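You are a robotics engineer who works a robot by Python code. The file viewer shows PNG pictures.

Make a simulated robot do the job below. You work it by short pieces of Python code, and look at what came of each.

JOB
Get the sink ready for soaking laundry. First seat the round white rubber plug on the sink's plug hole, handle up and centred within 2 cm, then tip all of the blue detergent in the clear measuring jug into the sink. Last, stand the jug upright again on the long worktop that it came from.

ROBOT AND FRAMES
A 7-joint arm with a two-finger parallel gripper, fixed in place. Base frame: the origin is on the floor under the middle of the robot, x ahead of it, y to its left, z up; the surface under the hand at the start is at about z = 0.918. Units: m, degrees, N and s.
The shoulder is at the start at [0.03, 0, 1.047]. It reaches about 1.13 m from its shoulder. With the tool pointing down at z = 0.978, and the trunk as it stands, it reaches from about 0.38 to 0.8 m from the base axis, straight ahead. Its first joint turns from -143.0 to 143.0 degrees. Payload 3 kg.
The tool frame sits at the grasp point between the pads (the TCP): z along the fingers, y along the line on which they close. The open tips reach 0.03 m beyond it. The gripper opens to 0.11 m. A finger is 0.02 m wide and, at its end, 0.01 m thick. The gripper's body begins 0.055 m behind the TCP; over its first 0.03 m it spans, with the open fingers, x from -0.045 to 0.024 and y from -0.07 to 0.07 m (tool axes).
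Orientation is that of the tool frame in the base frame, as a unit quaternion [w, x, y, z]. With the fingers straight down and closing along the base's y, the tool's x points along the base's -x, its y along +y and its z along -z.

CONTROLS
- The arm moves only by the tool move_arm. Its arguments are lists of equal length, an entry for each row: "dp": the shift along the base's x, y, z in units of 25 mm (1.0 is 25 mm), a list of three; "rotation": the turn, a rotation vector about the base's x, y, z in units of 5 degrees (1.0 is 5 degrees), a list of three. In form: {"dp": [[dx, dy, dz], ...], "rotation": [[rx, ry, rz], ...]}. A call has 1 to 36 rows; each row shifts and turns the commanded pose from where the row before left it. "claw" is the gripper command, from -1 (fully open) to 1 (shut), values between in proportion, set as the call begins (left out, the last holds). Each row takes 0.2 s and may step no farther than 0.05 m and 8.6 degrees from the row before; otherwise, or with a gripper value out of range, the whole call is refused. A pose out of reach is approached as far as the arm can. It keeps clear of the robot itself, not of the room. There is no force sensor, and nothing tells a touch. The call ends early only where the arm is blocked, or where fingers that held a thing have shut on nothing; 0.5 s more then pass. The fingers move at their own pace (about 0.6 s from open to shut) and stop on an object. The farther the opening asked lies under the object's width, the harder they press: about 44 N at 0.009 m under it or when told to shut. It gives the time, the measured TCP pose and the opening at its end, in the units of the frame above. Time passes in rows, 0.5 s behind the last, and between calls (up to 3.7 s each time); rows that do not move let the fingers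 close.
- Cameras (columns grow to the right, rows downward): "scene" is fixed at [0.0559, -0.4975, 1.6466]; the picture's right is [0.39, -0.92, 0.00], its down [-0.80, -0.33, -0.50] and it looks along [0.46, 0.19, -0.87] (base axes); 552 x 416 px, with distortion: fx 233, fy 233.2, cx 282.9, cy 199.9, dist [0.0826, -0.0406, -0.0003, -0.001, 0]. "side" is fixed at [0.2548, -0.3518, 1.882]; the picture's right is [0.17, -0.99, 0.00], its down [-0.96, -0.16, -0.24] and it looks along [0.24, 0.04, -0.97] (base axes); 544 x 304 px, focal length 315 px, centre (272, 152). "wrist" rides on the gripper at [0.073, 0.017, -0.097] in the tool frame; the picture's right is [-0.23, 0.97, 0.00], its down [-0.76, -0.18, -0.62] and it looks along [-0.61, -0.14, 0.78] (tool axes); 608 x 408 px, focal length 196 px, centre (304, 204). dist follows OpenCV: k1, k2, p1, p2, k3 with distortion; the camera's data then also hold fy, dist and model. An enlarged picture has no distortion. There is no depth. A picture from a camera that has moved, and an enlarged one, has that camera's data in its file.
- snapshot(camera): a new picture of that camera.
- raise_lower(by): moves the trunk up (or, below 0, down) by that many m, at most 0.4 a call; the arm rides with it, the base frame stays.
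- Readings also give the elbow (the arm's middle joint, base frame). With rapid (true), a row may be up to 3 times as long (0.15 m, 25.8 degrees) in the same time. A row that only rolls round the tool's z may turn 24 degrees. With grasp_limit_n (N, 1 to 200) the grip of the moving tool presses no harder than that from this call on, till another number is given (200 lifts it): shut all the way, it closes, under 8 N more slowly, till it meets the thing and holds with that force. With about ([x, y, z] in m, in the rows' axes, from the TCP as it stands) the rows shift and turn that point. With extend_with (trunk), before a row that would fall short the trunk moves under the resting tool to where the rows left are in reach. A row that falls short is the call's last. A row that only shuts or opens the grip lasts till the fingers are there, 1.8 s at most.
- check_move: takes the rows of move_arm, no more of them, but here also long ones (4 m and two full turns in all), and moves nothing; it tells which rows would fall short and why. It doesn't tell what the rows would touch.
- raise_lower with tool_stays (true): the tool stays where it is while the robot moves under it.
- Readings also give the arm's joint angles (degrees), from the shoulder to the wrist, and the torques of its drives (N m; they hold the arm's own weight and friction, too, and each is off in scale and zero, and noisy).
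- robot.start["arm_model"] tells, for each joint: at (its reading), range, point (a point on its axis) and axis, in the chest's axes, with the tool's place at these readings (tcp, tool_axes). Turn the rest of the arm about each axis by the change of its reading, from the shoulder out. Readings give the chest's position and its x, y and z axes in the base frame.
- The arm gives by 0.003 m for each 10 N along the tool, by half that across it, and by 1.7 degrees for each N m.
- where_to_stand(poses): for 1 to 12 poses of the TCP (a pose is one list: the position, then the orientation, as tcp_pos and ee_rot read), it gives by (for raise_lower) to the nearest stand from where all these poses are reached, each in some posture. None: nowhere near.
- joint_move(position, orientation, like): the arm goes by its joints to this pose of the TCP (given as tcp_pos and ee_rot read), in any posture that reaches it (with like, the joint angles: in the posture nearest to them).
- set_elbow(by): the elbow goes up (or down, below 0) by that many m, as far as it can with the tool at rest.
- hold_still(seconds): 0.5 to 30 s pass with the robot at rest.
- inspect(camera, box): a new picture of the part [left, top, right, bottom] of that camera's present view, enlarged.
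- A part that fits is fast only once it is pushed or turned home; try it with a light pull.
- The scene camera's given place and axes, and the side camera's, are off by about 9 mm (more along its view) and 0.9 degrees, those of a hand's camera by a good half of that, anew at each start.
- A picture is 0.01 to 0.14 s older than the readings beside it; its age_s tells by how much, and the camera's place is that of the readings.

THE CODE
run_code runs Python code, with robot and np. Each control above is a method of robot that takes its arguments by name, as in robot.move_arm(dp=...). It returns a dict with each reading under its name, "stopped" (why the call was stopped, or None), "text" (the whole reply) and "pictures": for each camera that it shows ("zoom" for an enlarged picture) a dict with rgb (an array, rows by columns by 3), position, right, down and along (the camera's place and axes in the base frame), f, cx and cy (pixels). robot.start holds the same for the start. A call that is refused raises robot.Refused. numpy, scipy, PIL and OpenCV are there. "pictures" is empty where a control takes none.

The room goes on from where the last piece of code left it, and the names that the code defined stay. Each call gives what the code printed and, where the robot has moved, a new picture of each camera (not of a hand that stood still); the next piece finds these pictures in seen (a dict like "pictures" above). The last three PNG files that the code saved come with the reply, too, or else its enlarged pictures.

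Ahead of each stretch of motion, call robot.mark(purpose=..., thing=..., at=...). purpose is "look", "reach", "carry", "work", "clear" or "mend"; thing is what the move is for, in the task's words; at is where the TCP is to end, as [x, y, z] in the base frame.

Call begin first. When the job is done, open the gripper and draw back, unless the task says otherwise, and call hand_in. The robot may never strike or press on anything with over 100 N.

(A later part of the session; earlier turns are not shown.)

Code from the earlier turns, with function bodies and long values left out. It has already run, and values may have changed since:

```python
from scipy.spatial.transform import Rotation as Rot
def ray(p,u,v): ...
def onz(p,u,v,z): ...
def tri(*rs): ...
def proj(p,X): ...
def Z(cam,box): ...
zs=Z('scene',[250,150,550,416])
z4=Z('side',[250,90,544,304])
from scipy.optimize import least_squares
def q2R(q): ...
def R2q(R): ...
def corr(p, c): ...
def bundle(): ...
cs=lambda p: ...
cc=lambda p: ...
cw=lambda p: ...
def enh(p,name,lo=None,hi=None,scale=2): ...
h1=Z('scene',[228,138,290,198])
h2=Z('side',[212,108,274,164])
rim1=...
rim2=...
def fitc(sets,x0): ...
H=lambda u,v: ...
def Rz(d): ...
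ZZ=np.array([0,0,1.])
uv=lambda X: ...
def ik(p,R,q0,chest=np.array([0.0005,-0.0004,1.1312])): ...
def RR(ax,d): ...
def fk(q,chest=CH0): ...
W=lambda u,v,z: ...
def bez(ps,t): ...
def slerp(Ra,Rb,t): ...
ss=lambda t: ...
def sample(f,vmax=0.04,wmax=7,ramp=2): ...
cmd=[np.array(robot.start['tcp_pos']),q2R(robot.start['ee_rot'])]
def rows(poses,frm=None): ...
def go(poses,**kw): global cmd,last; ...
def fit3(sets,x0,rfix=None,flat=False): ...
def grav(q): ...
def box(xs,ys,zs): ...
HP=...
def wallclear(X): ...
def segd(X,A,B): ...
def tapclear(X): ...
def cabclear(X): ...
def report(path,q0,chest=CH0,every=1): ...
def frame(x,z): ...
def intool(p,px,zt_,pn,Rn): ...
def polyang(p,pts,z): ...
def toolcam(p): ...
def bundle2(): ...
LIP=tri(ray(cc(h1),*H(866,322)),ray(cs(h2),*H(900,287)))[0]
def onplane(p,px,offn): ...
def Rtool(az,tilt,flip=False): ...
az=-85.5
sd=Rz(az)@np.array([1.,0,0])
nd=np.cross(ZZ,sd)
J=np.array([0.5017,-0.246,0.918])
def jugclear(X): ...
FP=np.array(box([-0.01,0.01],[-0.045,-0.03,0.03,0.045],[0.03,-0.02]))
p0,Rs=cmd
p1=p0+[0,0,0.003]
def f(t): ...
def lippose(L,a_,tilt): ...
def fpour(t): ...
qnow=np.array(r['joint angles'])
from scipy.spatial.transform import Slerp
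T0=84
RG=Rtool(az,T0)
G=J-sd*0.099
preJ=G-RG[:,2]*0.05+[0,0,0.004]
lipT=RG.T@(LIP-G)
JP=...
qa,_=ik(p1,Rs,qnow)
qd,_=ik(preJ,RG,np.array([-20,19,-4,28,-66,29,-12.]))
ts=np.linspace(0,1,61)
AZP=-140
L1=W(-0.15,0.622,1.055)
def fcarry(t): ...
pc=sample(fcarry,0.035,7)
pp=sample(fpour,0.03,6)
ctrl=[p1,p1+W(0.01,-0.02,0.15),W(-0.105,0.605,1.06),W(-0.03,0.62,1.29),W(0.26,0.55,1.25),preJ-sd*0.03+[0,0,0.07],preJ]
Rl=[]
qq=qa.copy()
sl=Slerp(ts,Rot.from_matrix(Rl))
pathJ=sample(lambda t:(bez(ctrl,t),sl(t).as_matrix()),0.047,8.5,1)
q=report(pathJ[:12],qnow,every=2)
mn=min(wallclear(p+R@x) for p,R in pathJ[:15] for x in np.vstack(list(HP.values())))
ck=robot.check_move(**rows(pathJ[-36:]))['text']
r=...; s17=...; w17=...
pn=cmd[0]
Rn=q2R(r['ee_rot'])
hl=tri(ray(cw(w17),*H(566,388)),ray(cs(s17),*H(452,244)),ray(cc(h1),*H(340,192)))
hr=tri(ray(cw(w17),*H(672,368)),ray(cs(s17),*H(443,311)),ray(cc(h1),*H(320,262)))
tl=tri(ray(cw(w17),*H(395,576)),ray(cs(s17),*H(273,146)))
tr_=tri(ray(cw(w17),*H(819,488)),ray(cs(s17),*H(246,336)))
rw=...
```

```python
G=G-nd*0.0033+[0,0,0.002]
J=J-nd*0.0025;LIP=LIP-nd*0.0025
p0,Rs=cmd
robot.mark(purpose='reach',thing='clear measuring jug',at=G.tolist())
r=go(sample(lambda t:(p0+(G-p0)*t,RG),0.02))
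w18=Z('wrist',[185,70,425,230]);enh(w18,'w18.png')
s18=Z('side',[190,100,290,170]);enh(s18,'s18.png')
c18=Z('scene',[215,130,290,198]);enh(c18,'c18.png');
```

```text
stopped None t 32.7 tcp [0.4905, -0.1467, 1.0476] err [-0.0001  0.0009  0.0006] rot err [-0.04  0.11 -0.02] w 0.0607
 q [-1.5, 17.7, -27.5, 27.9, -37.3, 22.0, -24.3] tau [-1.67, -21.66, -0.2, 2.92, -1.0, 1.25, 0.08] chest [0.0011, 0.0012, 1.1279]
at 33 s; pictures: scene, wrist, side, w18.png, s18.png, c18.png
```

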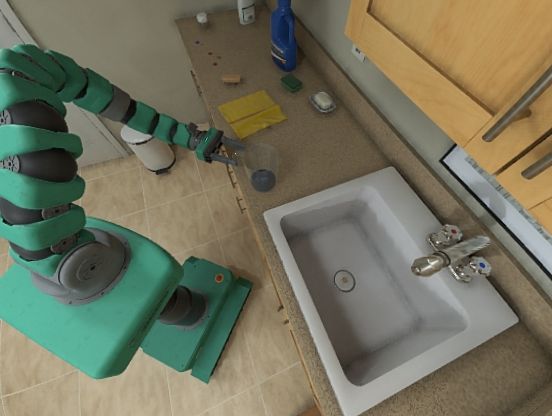

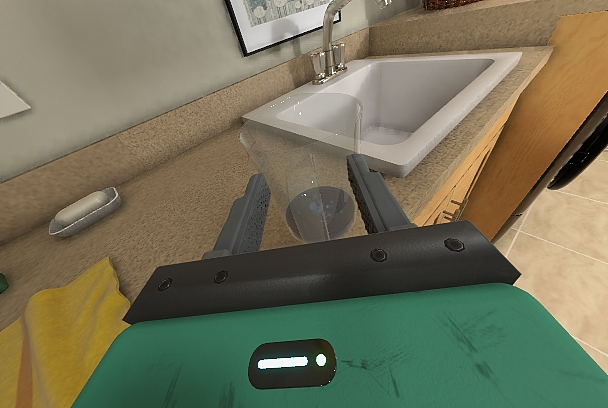

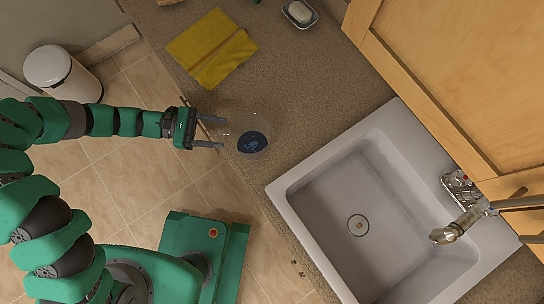

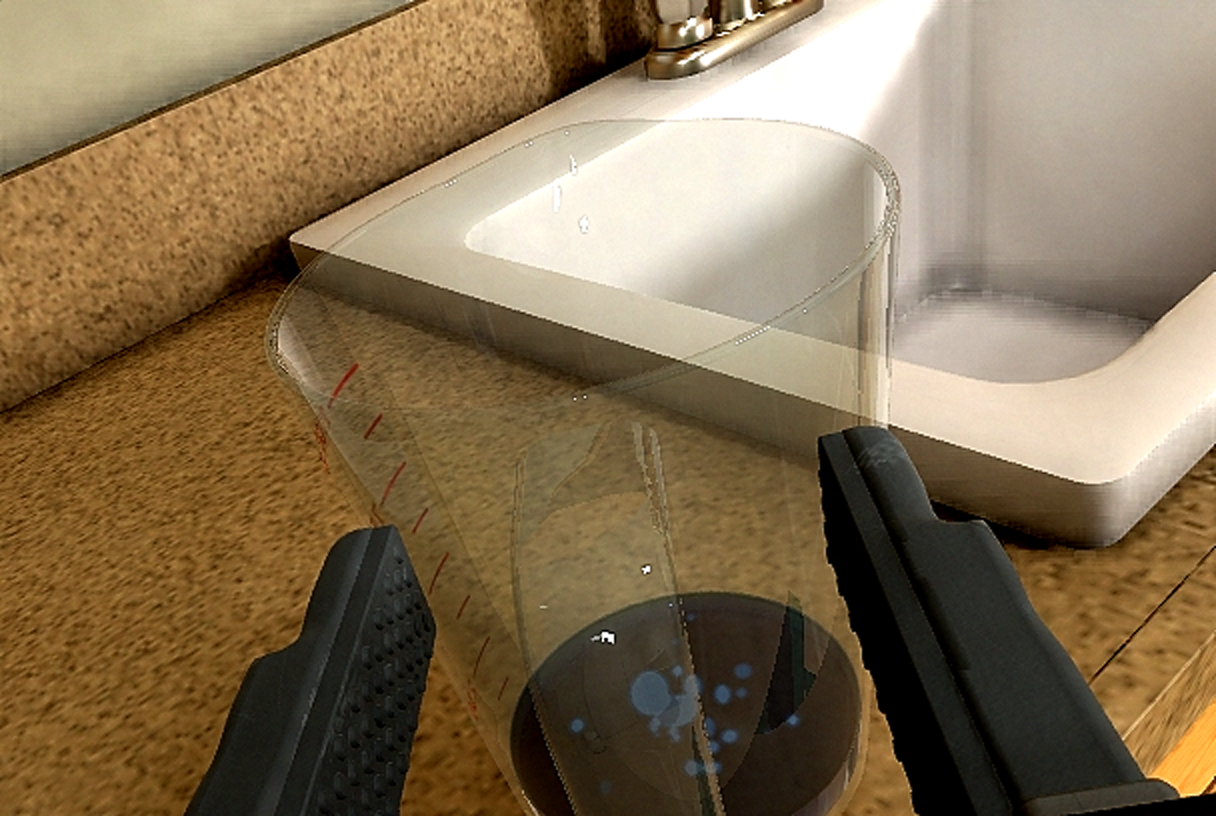

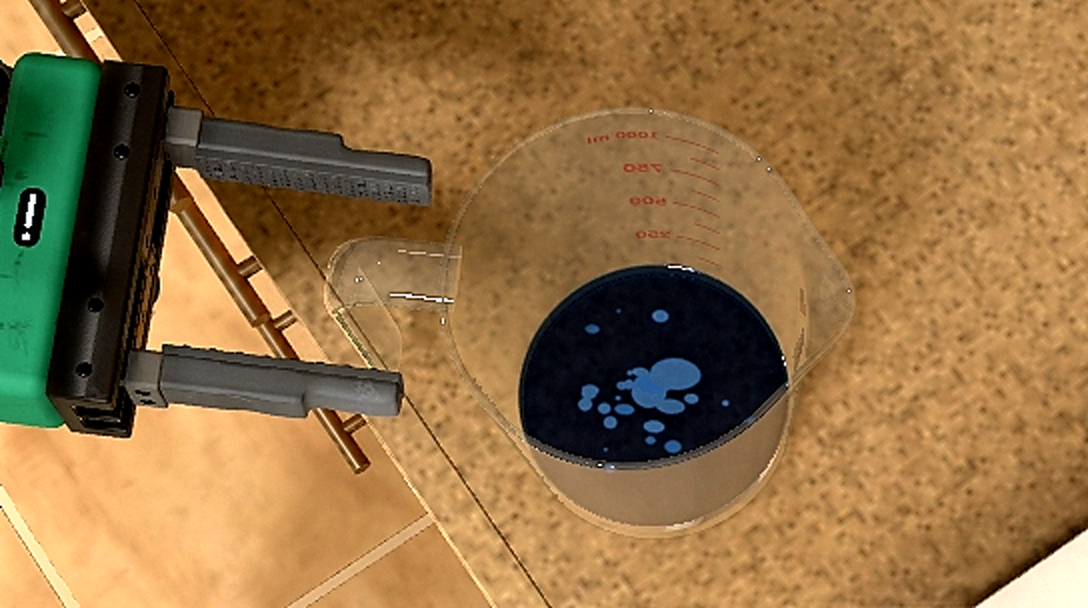

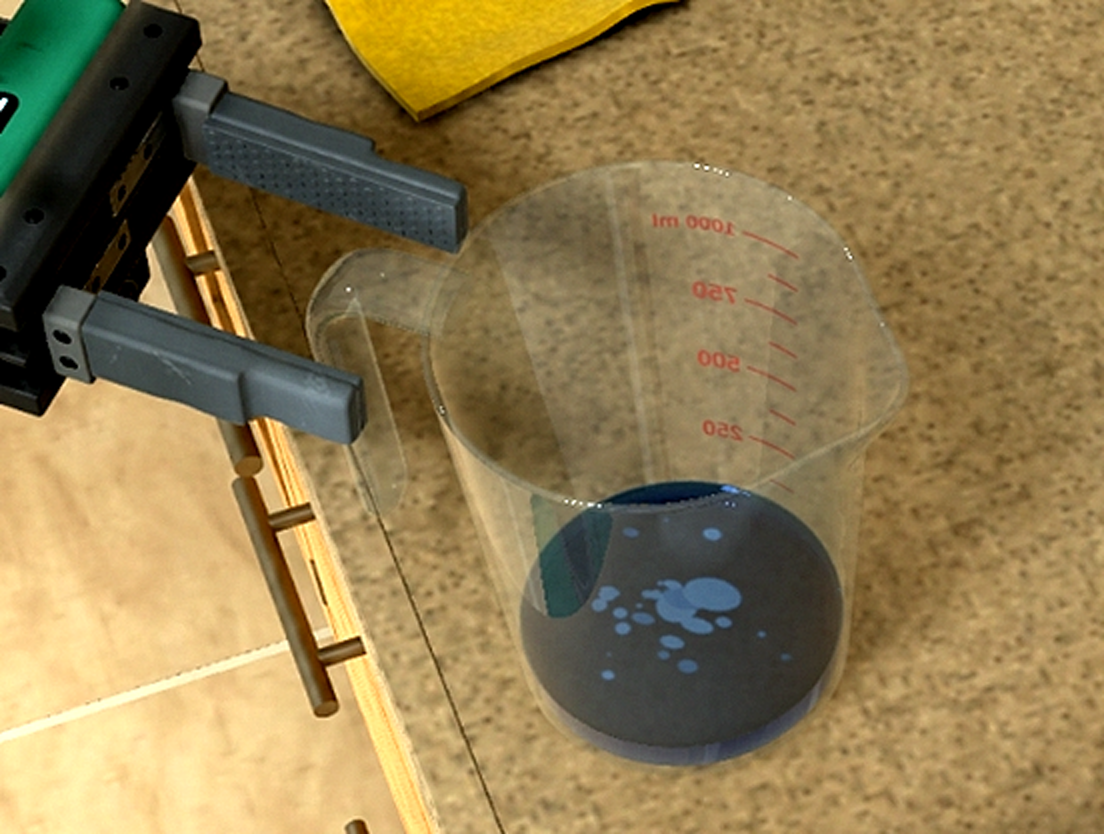

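```python
r=go([(G,RG)],claw=1)
if r['width']>0.026: r=go([(G,RG)]*2)
tau0=np.array(r['joint torques'])
w19=Z('wrist',[185,70,425,230]);enh(w19,'w19.png')
lipT=RG.T@(LIP-G)
JP=np.array([RG.T@(J+[rr*np.cos(a_),rr*np.sin(a_),zz]-G) for rr,zz in((0.052,0),(0.054,0.035),(0.056,0.07),(0.058,0.105),(0.061,0.145)) for a_ in np.linspace(0,2*np.pi,16,endpoint=False)]+[lipT])
if 0.014<r['width']<0.026:
    robot.mark(purpose='carry',thing='clear measuring jug',at=lippose(L1,AZP,45)[0].tolist())
    r=go(sample(lambda t:(G+ZZ*0.04*t,RG),0.02))
    w20=Z('wrist',[185,70,425,230]);enh(w20,'w20.png')
    c20=Z('scene',[215,120,290,188]);enh(c20,'c20.png');
```

```text
stopped None t 34.1 tcp [0.4909, -0.1472, 1.0478] err [0.0003 0.0004 0.0008] rot err [0.13 0.17 0.04] w 0.0217
 q [-1.4, 17.7, -27.4, 27.8, -37.4, 22.0, -24.5] tau [-2.57, -22.94, -0.09, 3.91, -1.25, 2.61, -0.03] chest [0.0011, 0.0011, 1.1279]
stopped None t 35.6 tcp [0.49, -0.1488, 1.0886] err [-0.0006 -0.0012  0.0016] rot err [-0.39  0.32  0.11] w 0.0217
 q [-3.5, 15.8, -26.3, 28.6, -38.0, 21.8, -28.2] tau [-2.57, -28.19, -0.25, 3.48, -1.85, 3.6, 0.09] chest [0.0012, 0.0011, 1.1279]
at 36 s; pictures: scene, wrist, side, w19.png, w20.png, c20.png
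```

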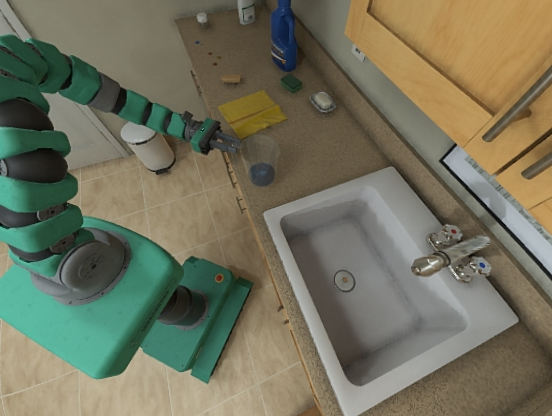

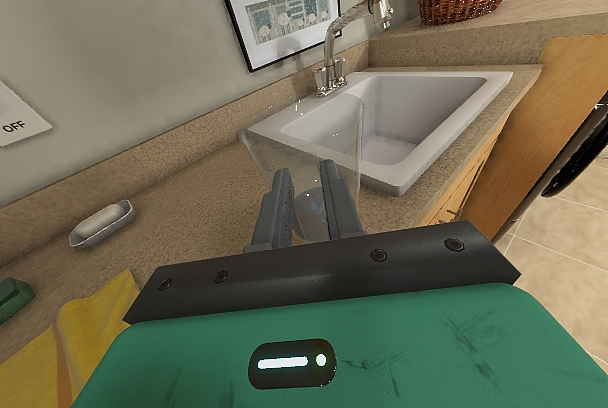

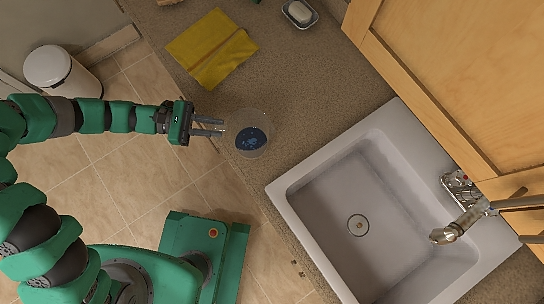

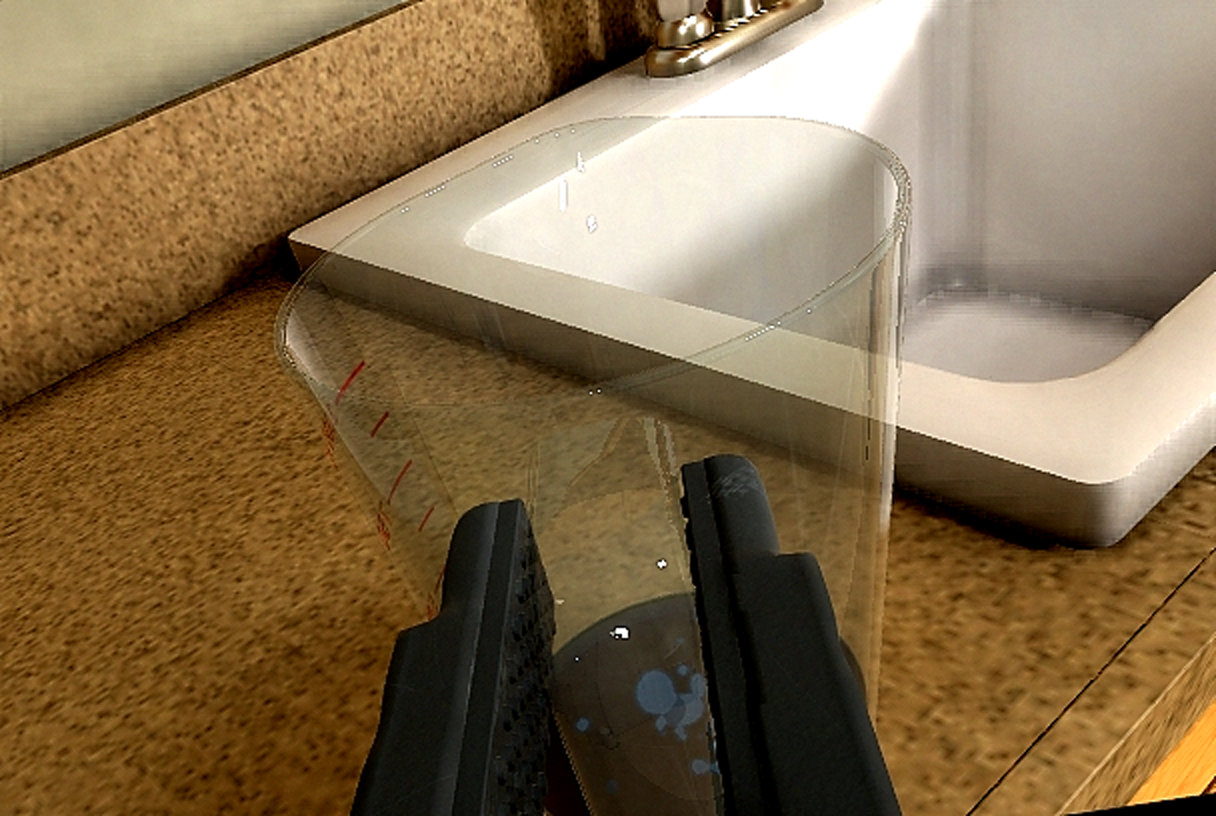

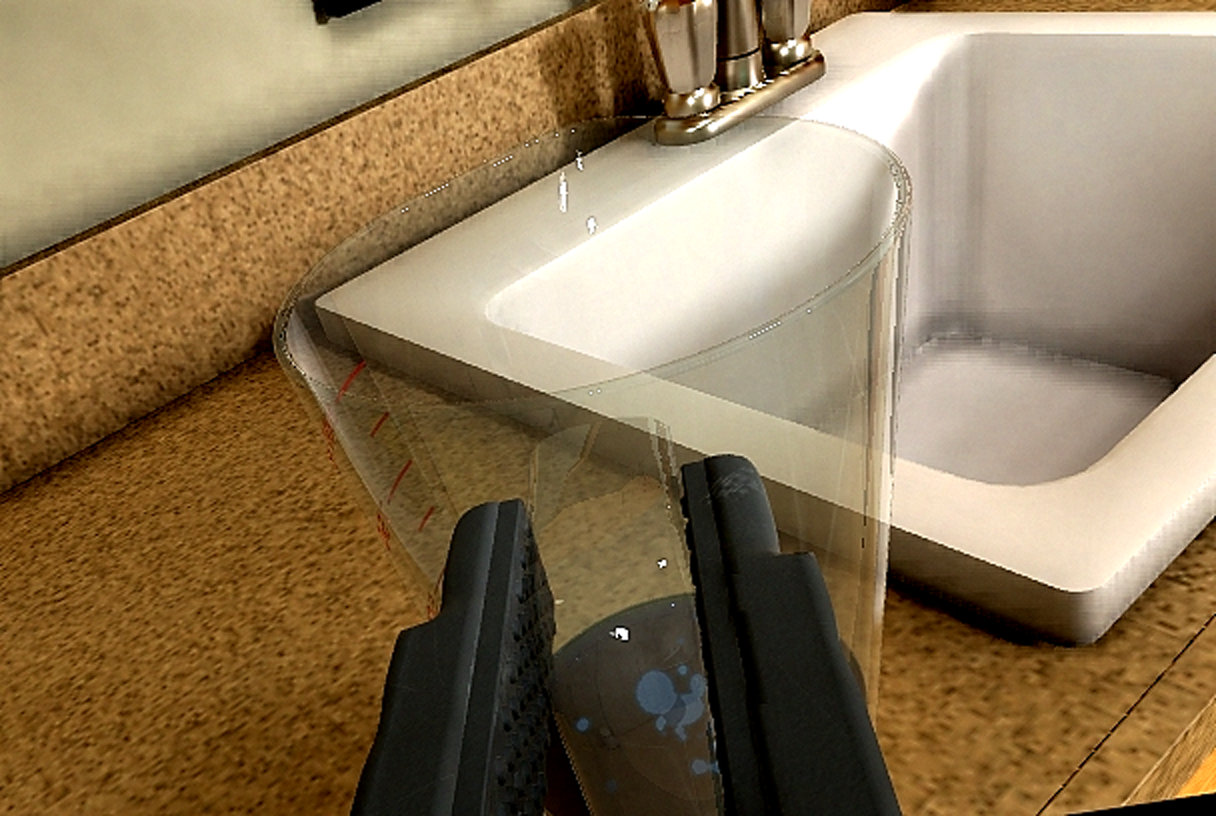

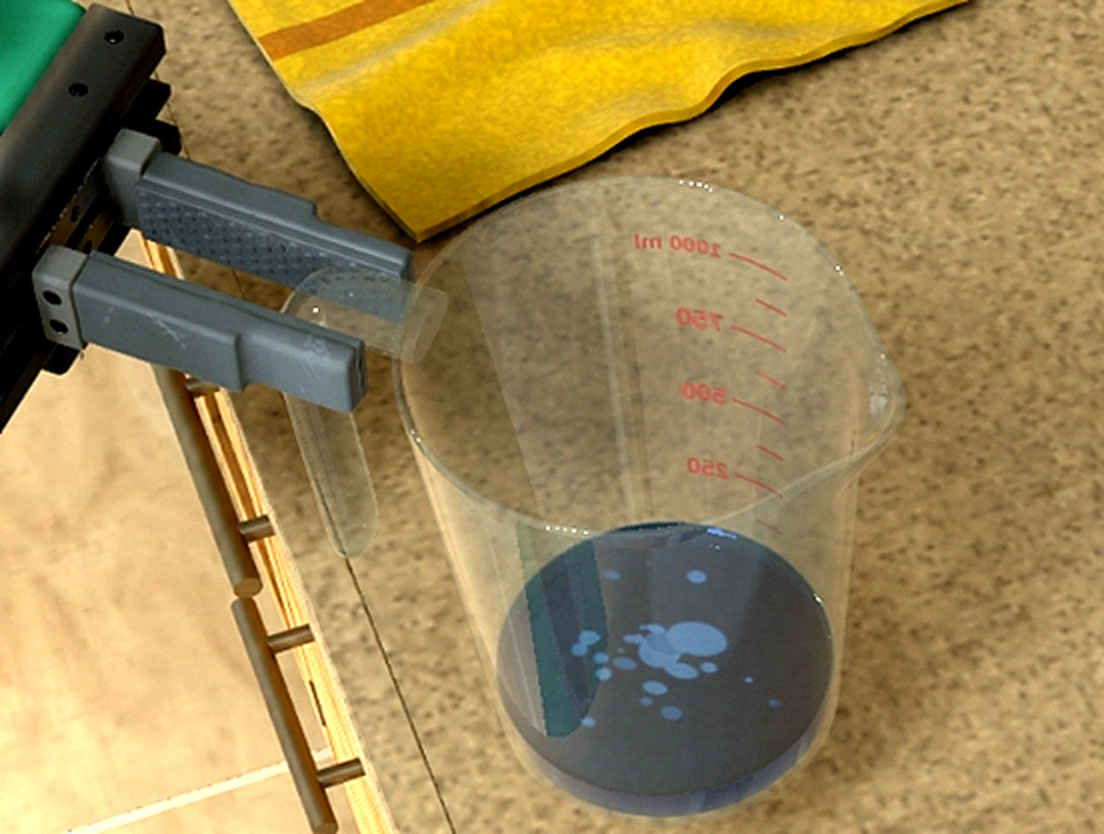

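```python
AZP=-142
L0=LIP+ZZ*0.04
L1=W(-0.15,0.622,1.06);L2=W(-0.16,0.622,0.975);L3=W(-0.125,0.622,0.92)
def fcarry(t):
    return lippose(bez([L0,L0+W(-0.03,0.015,0.05),W(-0.02,0.60,1.17),W(-0.13,0.622,1.13),L1],t),az+(AZP-az)*ss((t-0.02)/0.98),45*np.clip((t-0.45)/0.55,0,1)**1.5)
pc=sample(fcarry,0.03,6);pp=sample(fpour,0.03,4.5)
ch=np.array(r['chest position'])
q=report(pc+pp,r['joint angles'],ch,every=3)
print('jug-rim',[int(1000*min(wallclear(p+R@x) for x in JP)) for p,R in pc+pp])
for q3 in (-34,0,25):
    print(q3);report([pc[-1]]+pp[3::4]+pp[-1:],[24-q3,15,q3,15,-35-q3*0.8,29,-70],ch)
print(len(pc),len(pp),robot.check_move(**rows(pc+pp[1::2]+pp[-1:]))['text'])
```

```text
0 [0.24  0.452 1.095] {'body': 110, 'cam': 228, 'rear': 59} arm rim 108 tap 613 cab 418 [ -3.  16. -26.  29. -39.  21. -28.] 0.0
3 [0.189 0.492 1.127] {'body': 142, 'cam': 260, 'rear': 91} arm rim 140 tap 566 cab 339 [  9.  15. -26.  26. -37.  24. -36.] 0.0
6 [0.136 0.546 1.132] {'body': 150, 'cam': 268, 'rear': 100} arm rim 151 tap 504 cab 271 [ 26.  17. -25.  21. -36.  30. -45.] 0.0
9 [0.086 0.593 1.147] {'body': 177, 'cam': 295, 'rear': 135} arm rim 191 tap 425 cab 191 [ 41.  18. -23.  15. -32.  33. -55.] 0.0
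12 [0.033 0.627 1.16 ] {'body': 208, 'cam': 320, 'rear': 179} arm rim 235 tap 348 cab 103 [ 52.  18. -22.  11. -24.  35. -62.] 0.0
15 [-0.011  0.636  1.167] {'body': 233, 'cam': 332, 'rear': 220} arm rim 268 tap 288 cab 54 [ 61.  16. -21.  10. -12.  33. -69.] 0.0
18 [-0.026  0.635  1.166] {'body': 240, 'cam': 333, 'rear': 234} arm rim 277 tap 269 cab 48 [ 64.  15. -21.  11.  -5.  31. -72.] 0.0
21 [-0.058  0.632  1.16 ] {'body': 249, 'cam': 332, 'rear': 256} arm rim 285 tap 226 cab 47 [ 72.  14. -20.  12.   8.  29. -81.] 0.0
24 [-0.096  0.628  1.147] {'body': 253, 'cam': 308, 'rear': 270} arm rim 291 tap 178 cab 55 [ 79.  14. -20.  13.  20.  27. -92.] 0.0
27 [-0.127  0.624  1.135] {'body': 245, 'cam': 280, 'rear': 284} arm rim 285 tap 137 cab 68 [  87.   14.  -19.   13.   31.   27. -102.] 0.0
30 [-0.155  0.619  1.119] {'body': 222, 'cam': 245, 'rear': 299} arm rim 263 tap 102 cab 89 [  94.   16.  -18.   12.   40.   29. -110.] 0.0
33 [-0.182  0.615  1.096] {'body': 188, 'cam': 197, 'rear': 288} arm rim 227 tap 68 cab 117 [ 101.   19.  -18.   10.   46.   30. -115.] 0.0
36 [-0.198  0.612  1.075] {'body': 160, 'cam': 159, 'rear': 272} arm rim 195 tap 52 cab 141 [ 105.   21.  -17.    9.   49.   32. -117.] 0.0
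jug-rim [20, 33, 46, 52, 54, 53, 51, 50, 49, 48, 49, 50, 50, 49, 46, 45, 44, 43, 41, 37, 35, 33, 31, 31, 31, 31, 33, 37, 41, 46, 51, 56, 60, 55, 51, 48, 47]
-34
0 [-0.016  0.636  1.167] {'body': 236, 'cam': 332, 'rear': 225} arm rim 271 tap 282 cab 52 [ 77.  17. -29.   6.  -3.  35. -69.] 0.0
1 [-0.047  0.633  1.163] {'body': 247, 'cam': 334, 'rear': 250} arm rim 284 tap 241 cab 46 [ 85.  14. -29.   8.  13.  32. -77.] 0.0
2 [-0.096  0.628  1.147] {'body': 253, 'cam': 308, 'rear': 270} arm rim 291 tap 178 cab 55 [ 96.  13. -29.   9.  31.  29. -90.] 0.0
3 [-0.136  0.622  1.131] {'body': 239, 'cam': 270, 'rear': 289} arm rim 279 tap 125 cab 74 [ 106.   15.  -28.    8.   45.   30. -101.] 0.0
4 [-0.173  0.616  1.104] {'body': 200, 'cam': 215, 'rear': 294} arm rim 240 tap 79 cab 109 [ 114.   19.  -26.    7.   51.   31. -106.] 0.0
5 [-0.198  0.612  1.075] {'body': 160, 'cam': 159, 'rear': 272} arm rim 195 tap 52 cab 147 [ 118.   23.  -25.    4.   51.   33. -107.] 0.0
6 [-0.198  0.612  1.075] {'body': 160, 'cam': 159, 'rear': 272} arm rim 195 tap 52 cab 147 [ 118.   23.  -25.    4.   51.   33. -107.] 0.0
0
0 [-0.016  0.636  1.167] {'body': 236, 'cam': 332, 'rear': 225} arm rim 271 tap 282 cab 52 [ 32.  16.   0.  14. -37.  30. -66.] 0.0
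1 [-0.047  0.633  1.163] {'body': 247, 'cam': 334, 'rear': 250} arm rim 284 tap 241 cab 46 [ 39.  15.   1.  15. -27.  28. -73.] 0.0
2 [-0.096  0.628  1.147] {'body': 253, 'cam': 308, 'rear': 270} arm rim 291 tap 178 cab 55 [ 50.  14.   2.  15. -12.  25. -87.] 0.0
3 [-0.136  0.622  1.131] {'body': 239, 'cam': 270, 'rear': 289} arm rim 279 tap 125 cab 74 [  60.   15.    3.   15.    4.   26. -103.] 0.0
4 [-0.173  0.616  1.104] {'body': 200, 'cam': 215, 'rear': 294} arm rim 240 tap 79 cab 106 [  69.   18.    4.   13.   18.   28. -116.] 0.0
5 [-0.198  0.612  1.075] {'body': 160, 'cam': 159, 'rear': 272} arm rim 195 tap 52 cab 138 [  75.   20.    4.   11.   28.   31. -123.] 0.0
6 [-0.198  0.612  1.075] {'body': 160, 'cam': 159, 'rear': 272} arm rim 195 tap 52 cab 138 [  75.   20.    4.   11.   28.   31. -123.] 0.0
25
0 [-0.016  0.636  1.167] {'body': 236, 'cam': 332, 'rear': 225} arm rim 271 tap 282 cab 52 [ -2.  16.  23.   9. -66.  32. -72.] 0.0
1 [-0.047  0.633  1.163] {'body': 247, 'cam': 334, 'rear': 250} arm rim 284 tap 241 cab 46 [  5.  14.  24.  10. -59.  31. -76.] 0.0
2 [-0.096  0.628  1.147] {'body': 253, 'cam': 308, 'rear': 270} arm rim 291 tap 178 cab 55 [ 16.  13.  25.  11. -45.  29. -87.] 0.0
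3 [-0.136  0.622  1.131] {'body': 239, 'cam': 270, 'rear': 289} arm rim 279 tap 125 cab 74 [  26.   15.   26.   10.  -27.   29. -102.] 0.0
4 [-0.173  0.616  1.104] {'body': 200, 'cam': 215, 'rear': 294} arm rim 240 tap 79 cab 109 [  36.   18.   26.    8.   -5.   32. -117.] 0.0
5 [-0.198  0.612  1.075] {'body': 160, 'cam': 159, 'rear': 272} arm rim 195 tap 52 cab 141 [  44.   22.   25.    6.   13.   36. -124.] 0.0
6 [-0.198  0.612  1.075] {'body': 160, 'cam': 159, 'rear': 272} arm rim 195 tap 52 cab 141 [  44.   22.   25.    6.   13.   36. -124.] 0.0
17 20 every row is in reach
at 36 s; pictures: scene, wrist, side
```

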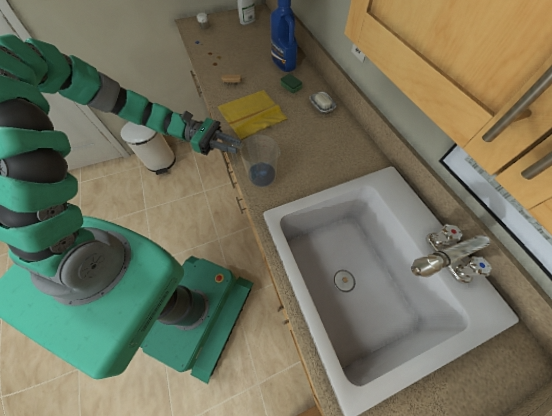

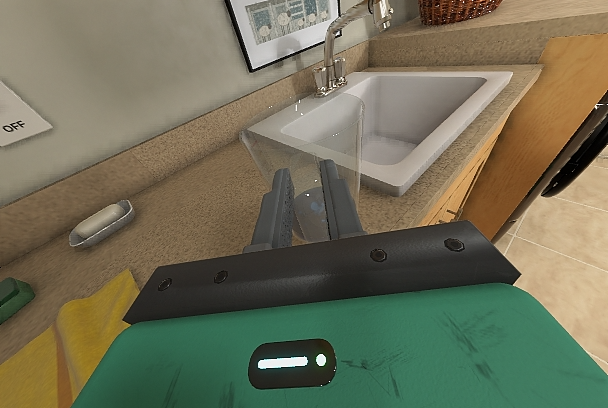

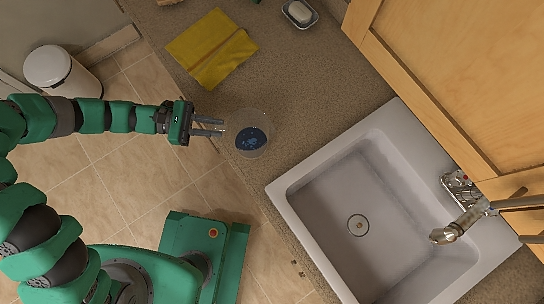

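```python
robot.mark(purpose='carry',thing='clear measuring jug',at=pc[-1][0].tolist())
r=go(pc)
report(pp,r['joint angles'],np.array(r['chest position']),every=4)
w21=Z('wrist',[185,70,425,230]);enh(w21,'w21.png')
c21=Z('scene',[270,130,460,310]);enh(c21,'c21.png');
```

```text
stopped None t 39.6 tcp [0.4343, -0.4618, 1.1696] err [-0.0008  0.0025  0.0027] rot err [0.01 0.21 0.36] w 0.0217
 q [26.1, 15.9, 4.7, 13.9, -42.7, 30.6, -65.9] tau [-2.38, -31.85, -5.18, -6.41, -2.39, -0.08, 0.04] chest [0.0012, 0.001, 1.1279]
0 [-0.019  0.636  1.167] {'body': 237, 'cam': 333, 'rear': 228} arm rim 273 tap 278 cab 50 [ 27.  16.   5.  14. -42.  30. -67.] 0.0
4 [-0.058  0.632  1.16 ] {'body': 249, 'cam': 332, 'rear': 256} arm rim 285 tap 226 cab 47 [ 36.  14.   6.  15. -30.  27. -76.] 0.0
8 [-0.109  0.627  1.141] {'body': 251, 'cam': 297, 'rear': 272} arm rim 292 tap 161 cab 60 [ 47.  14.   7.  15. -15.  25. -90.] 0.0
12 [-0.146  0.621  1.125] {'body': 231, 'cam': 258, 'rear': 294} arm rim 272 tap 113 cab 81 [  56.   16.    8.   14.    1.   27. -106.] 0.0
16 [-0.182  0.615  1.096] {'body': 188, 'cam': 197, 'rear': 288} arm rim 227 tap 68 cab 115 [  65.   18.    9.   12.   17.   29. -118.] 0.0
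19 [-0.198  0.612  1.075] {'body': 160, 'cam': 159, 'rear': 272} arm rim 195 tap 52 cab 138 [  69.   20.    9.   11.   24.   32. -123.] 0.0
at 40 s; pictures: scene, wrist, side, w21.png, c21.png
```

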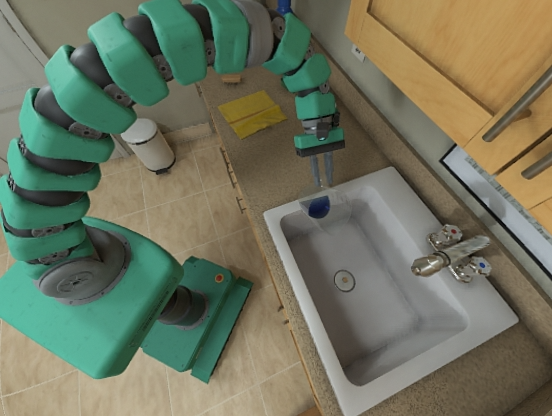

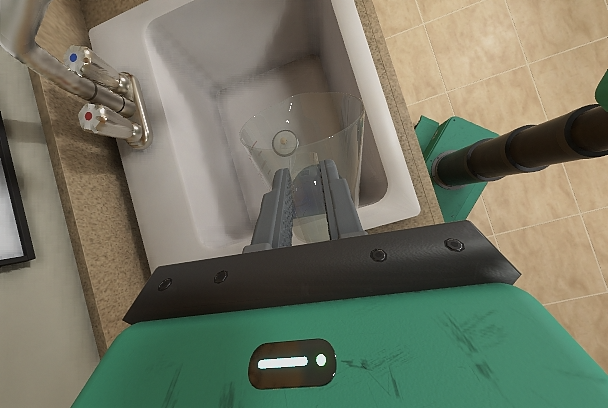

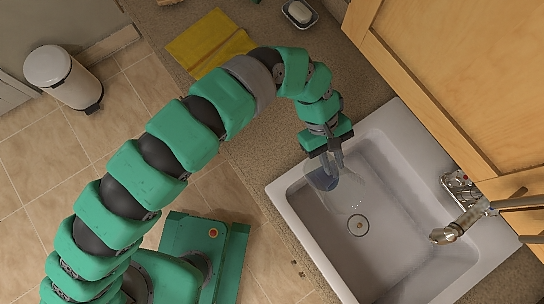

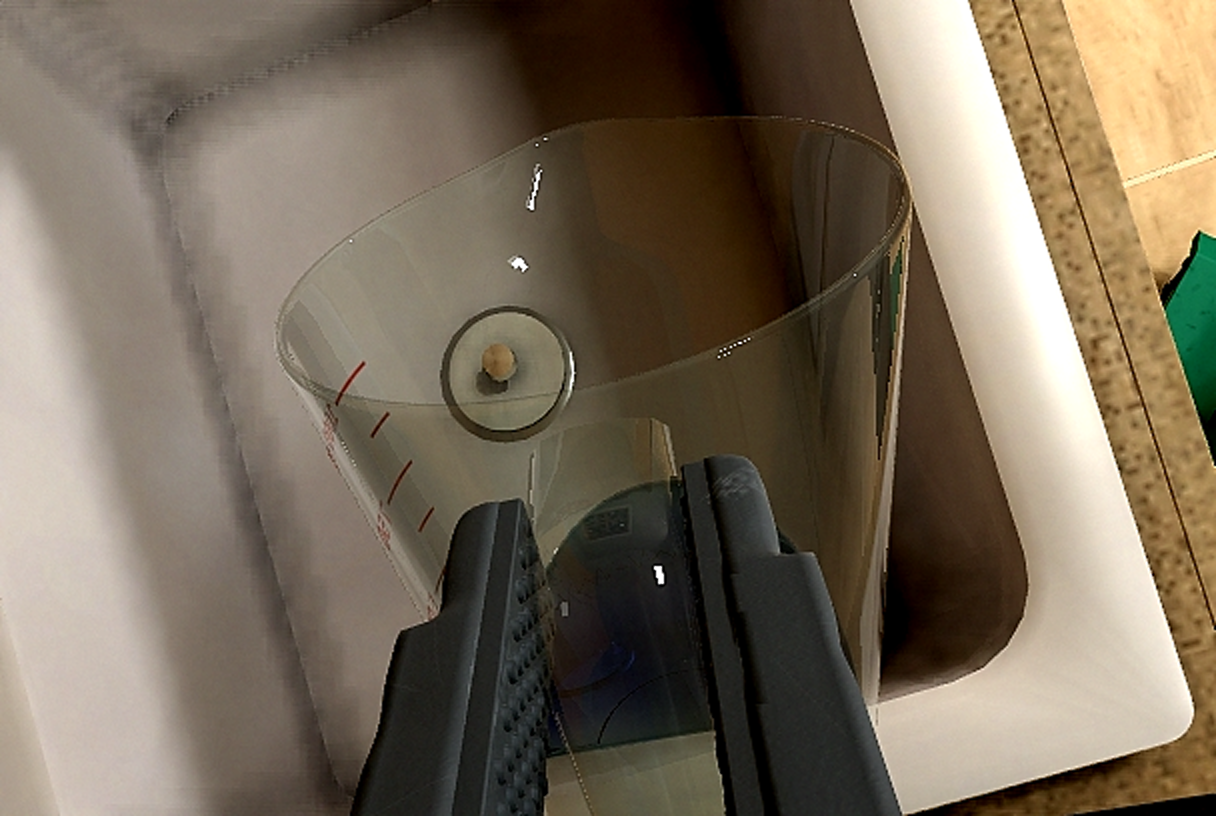

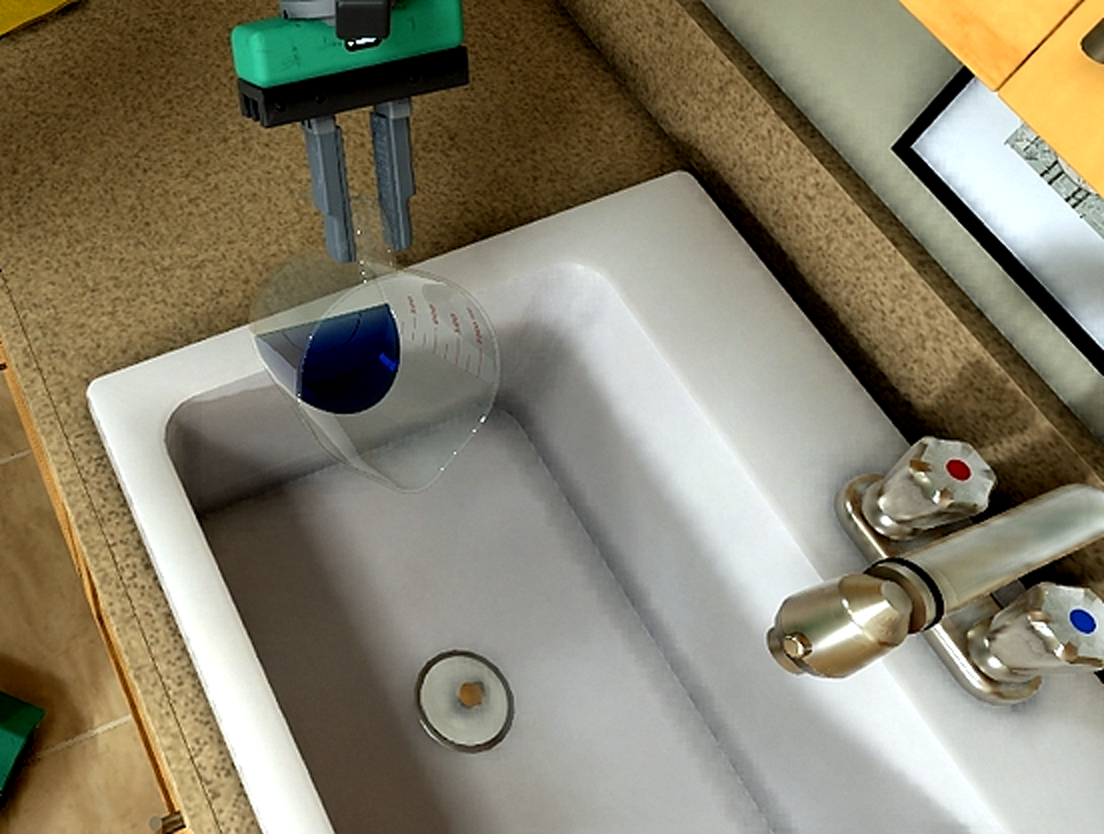

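```python
tl=[47,51,56,61,66,70,73.5,76.5,79.5,82.5,85.5,88.5,92,96,101,106,111,116,120,122]
pp=[fpour((x-45)/77) for x in tl]
print(robot.check_move(**rows(pp))['text'])
robot.mark(purpose='work',thing='blue detergent in the clear measuring jug',at=pp[-1][0].tolist())
r=go(pp+[pp[-1]]*8)
w22=Z('wrist',[185,70,425,250]);enh(w22,'w22.png')
c22=Z('scene',[270,180,440,330]);enh(c22,'c22.png')
s22=Z('side',[260,140,460,290]);enh(s22,'s22.png');
```

```text
every row is in reach
stopped None t 45.2 tcp [0.2883, -0.5736, 1.0794] err [-0.0003  0.0015  0.0043] rot err [-0.56 -0.06 -0.18] w 0.0216
 q [42.6, 21.4, 25.8, 5.7, 10.6, 35.5, -124.2] tau [-1.8, -27.3, -5.56, -6.07, 2.44, 0.92, -0.07] chest [0.0012, -0.0003, 1.1307]
at 45 s; pictures: scene, wrist, side, w22.png, c22.png, s22.png
```

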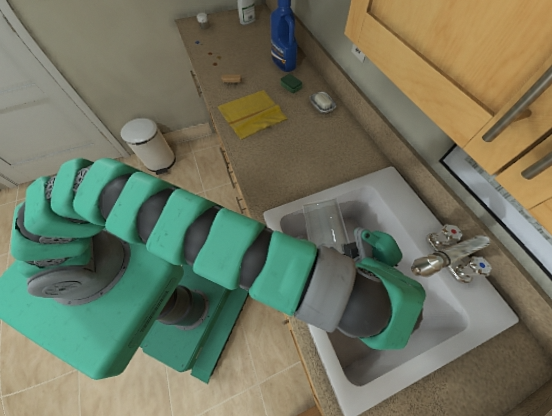

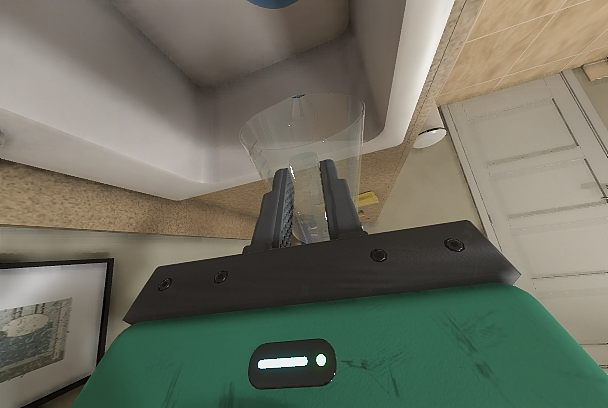

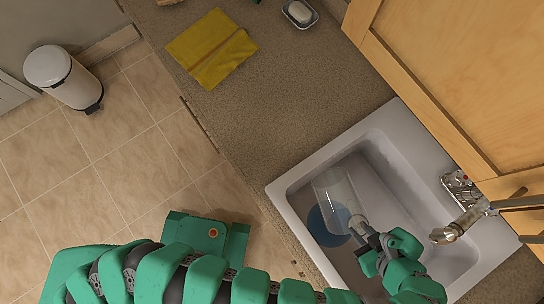

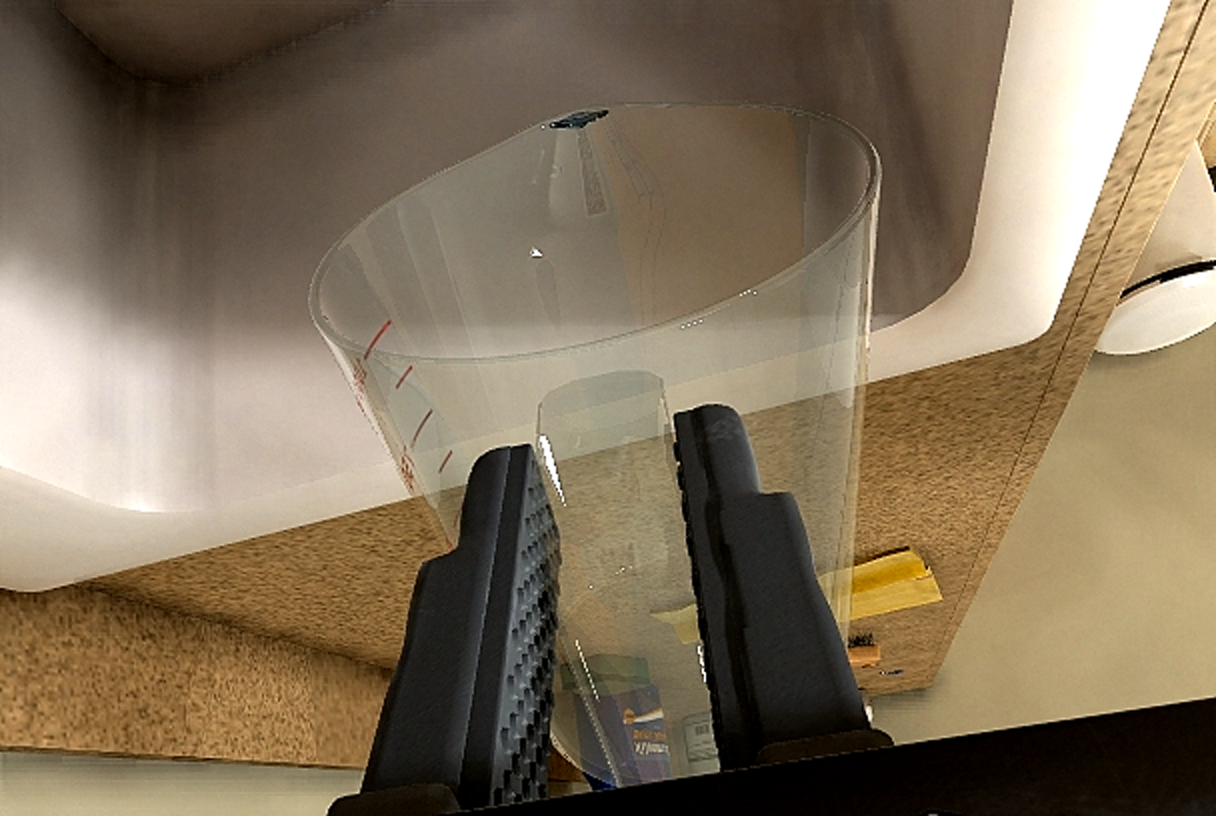

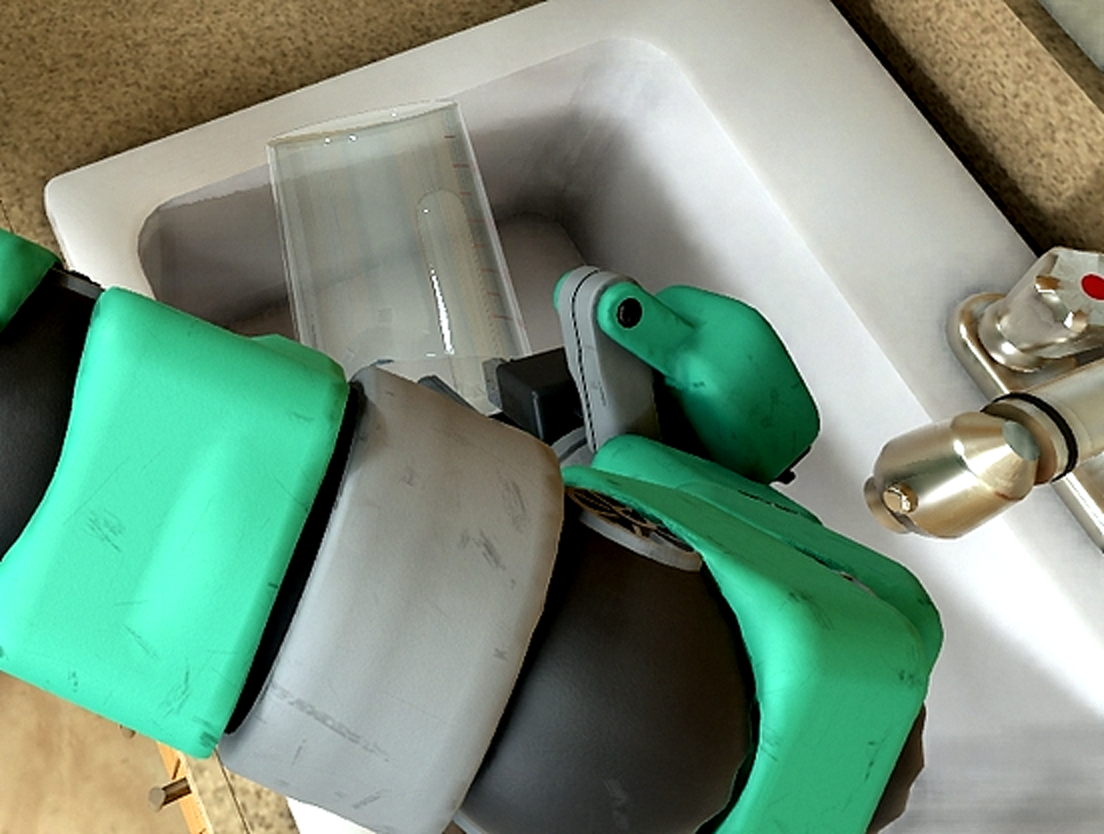

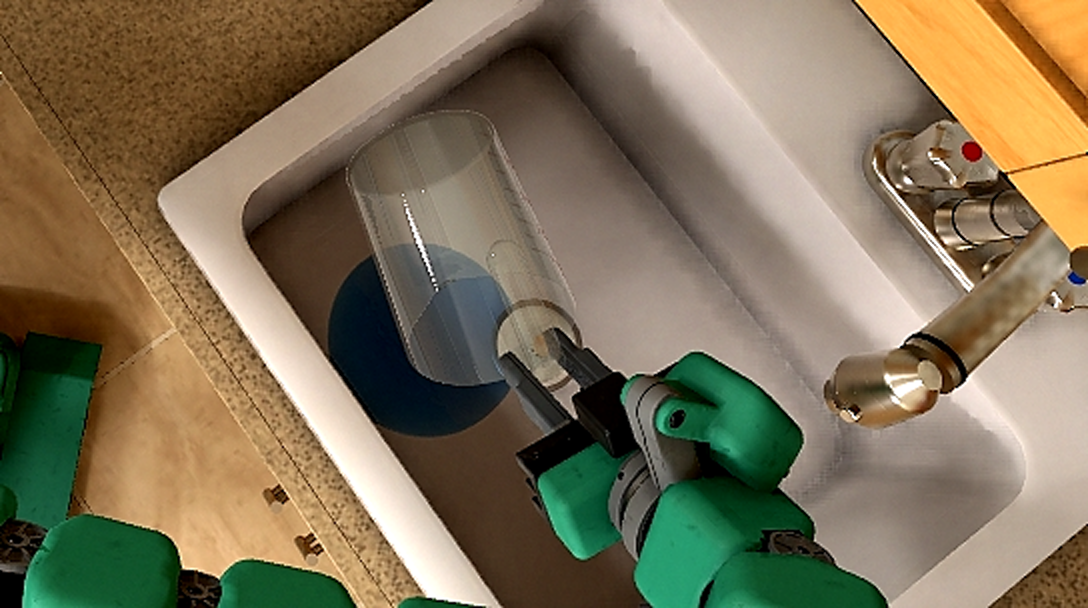

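```python
w23=Z('wrist',[265,70,335,117]);enh(w23,'w23.png',20,170)
r=robot.hold_still(seconds=2.5)
w24=Z('wrist',[265,70,335,117]);enh(w24,'w24.png',20,170);
```

```text
at 48 s; pictures: scene, wrist, side, w23.png, w24.png
```

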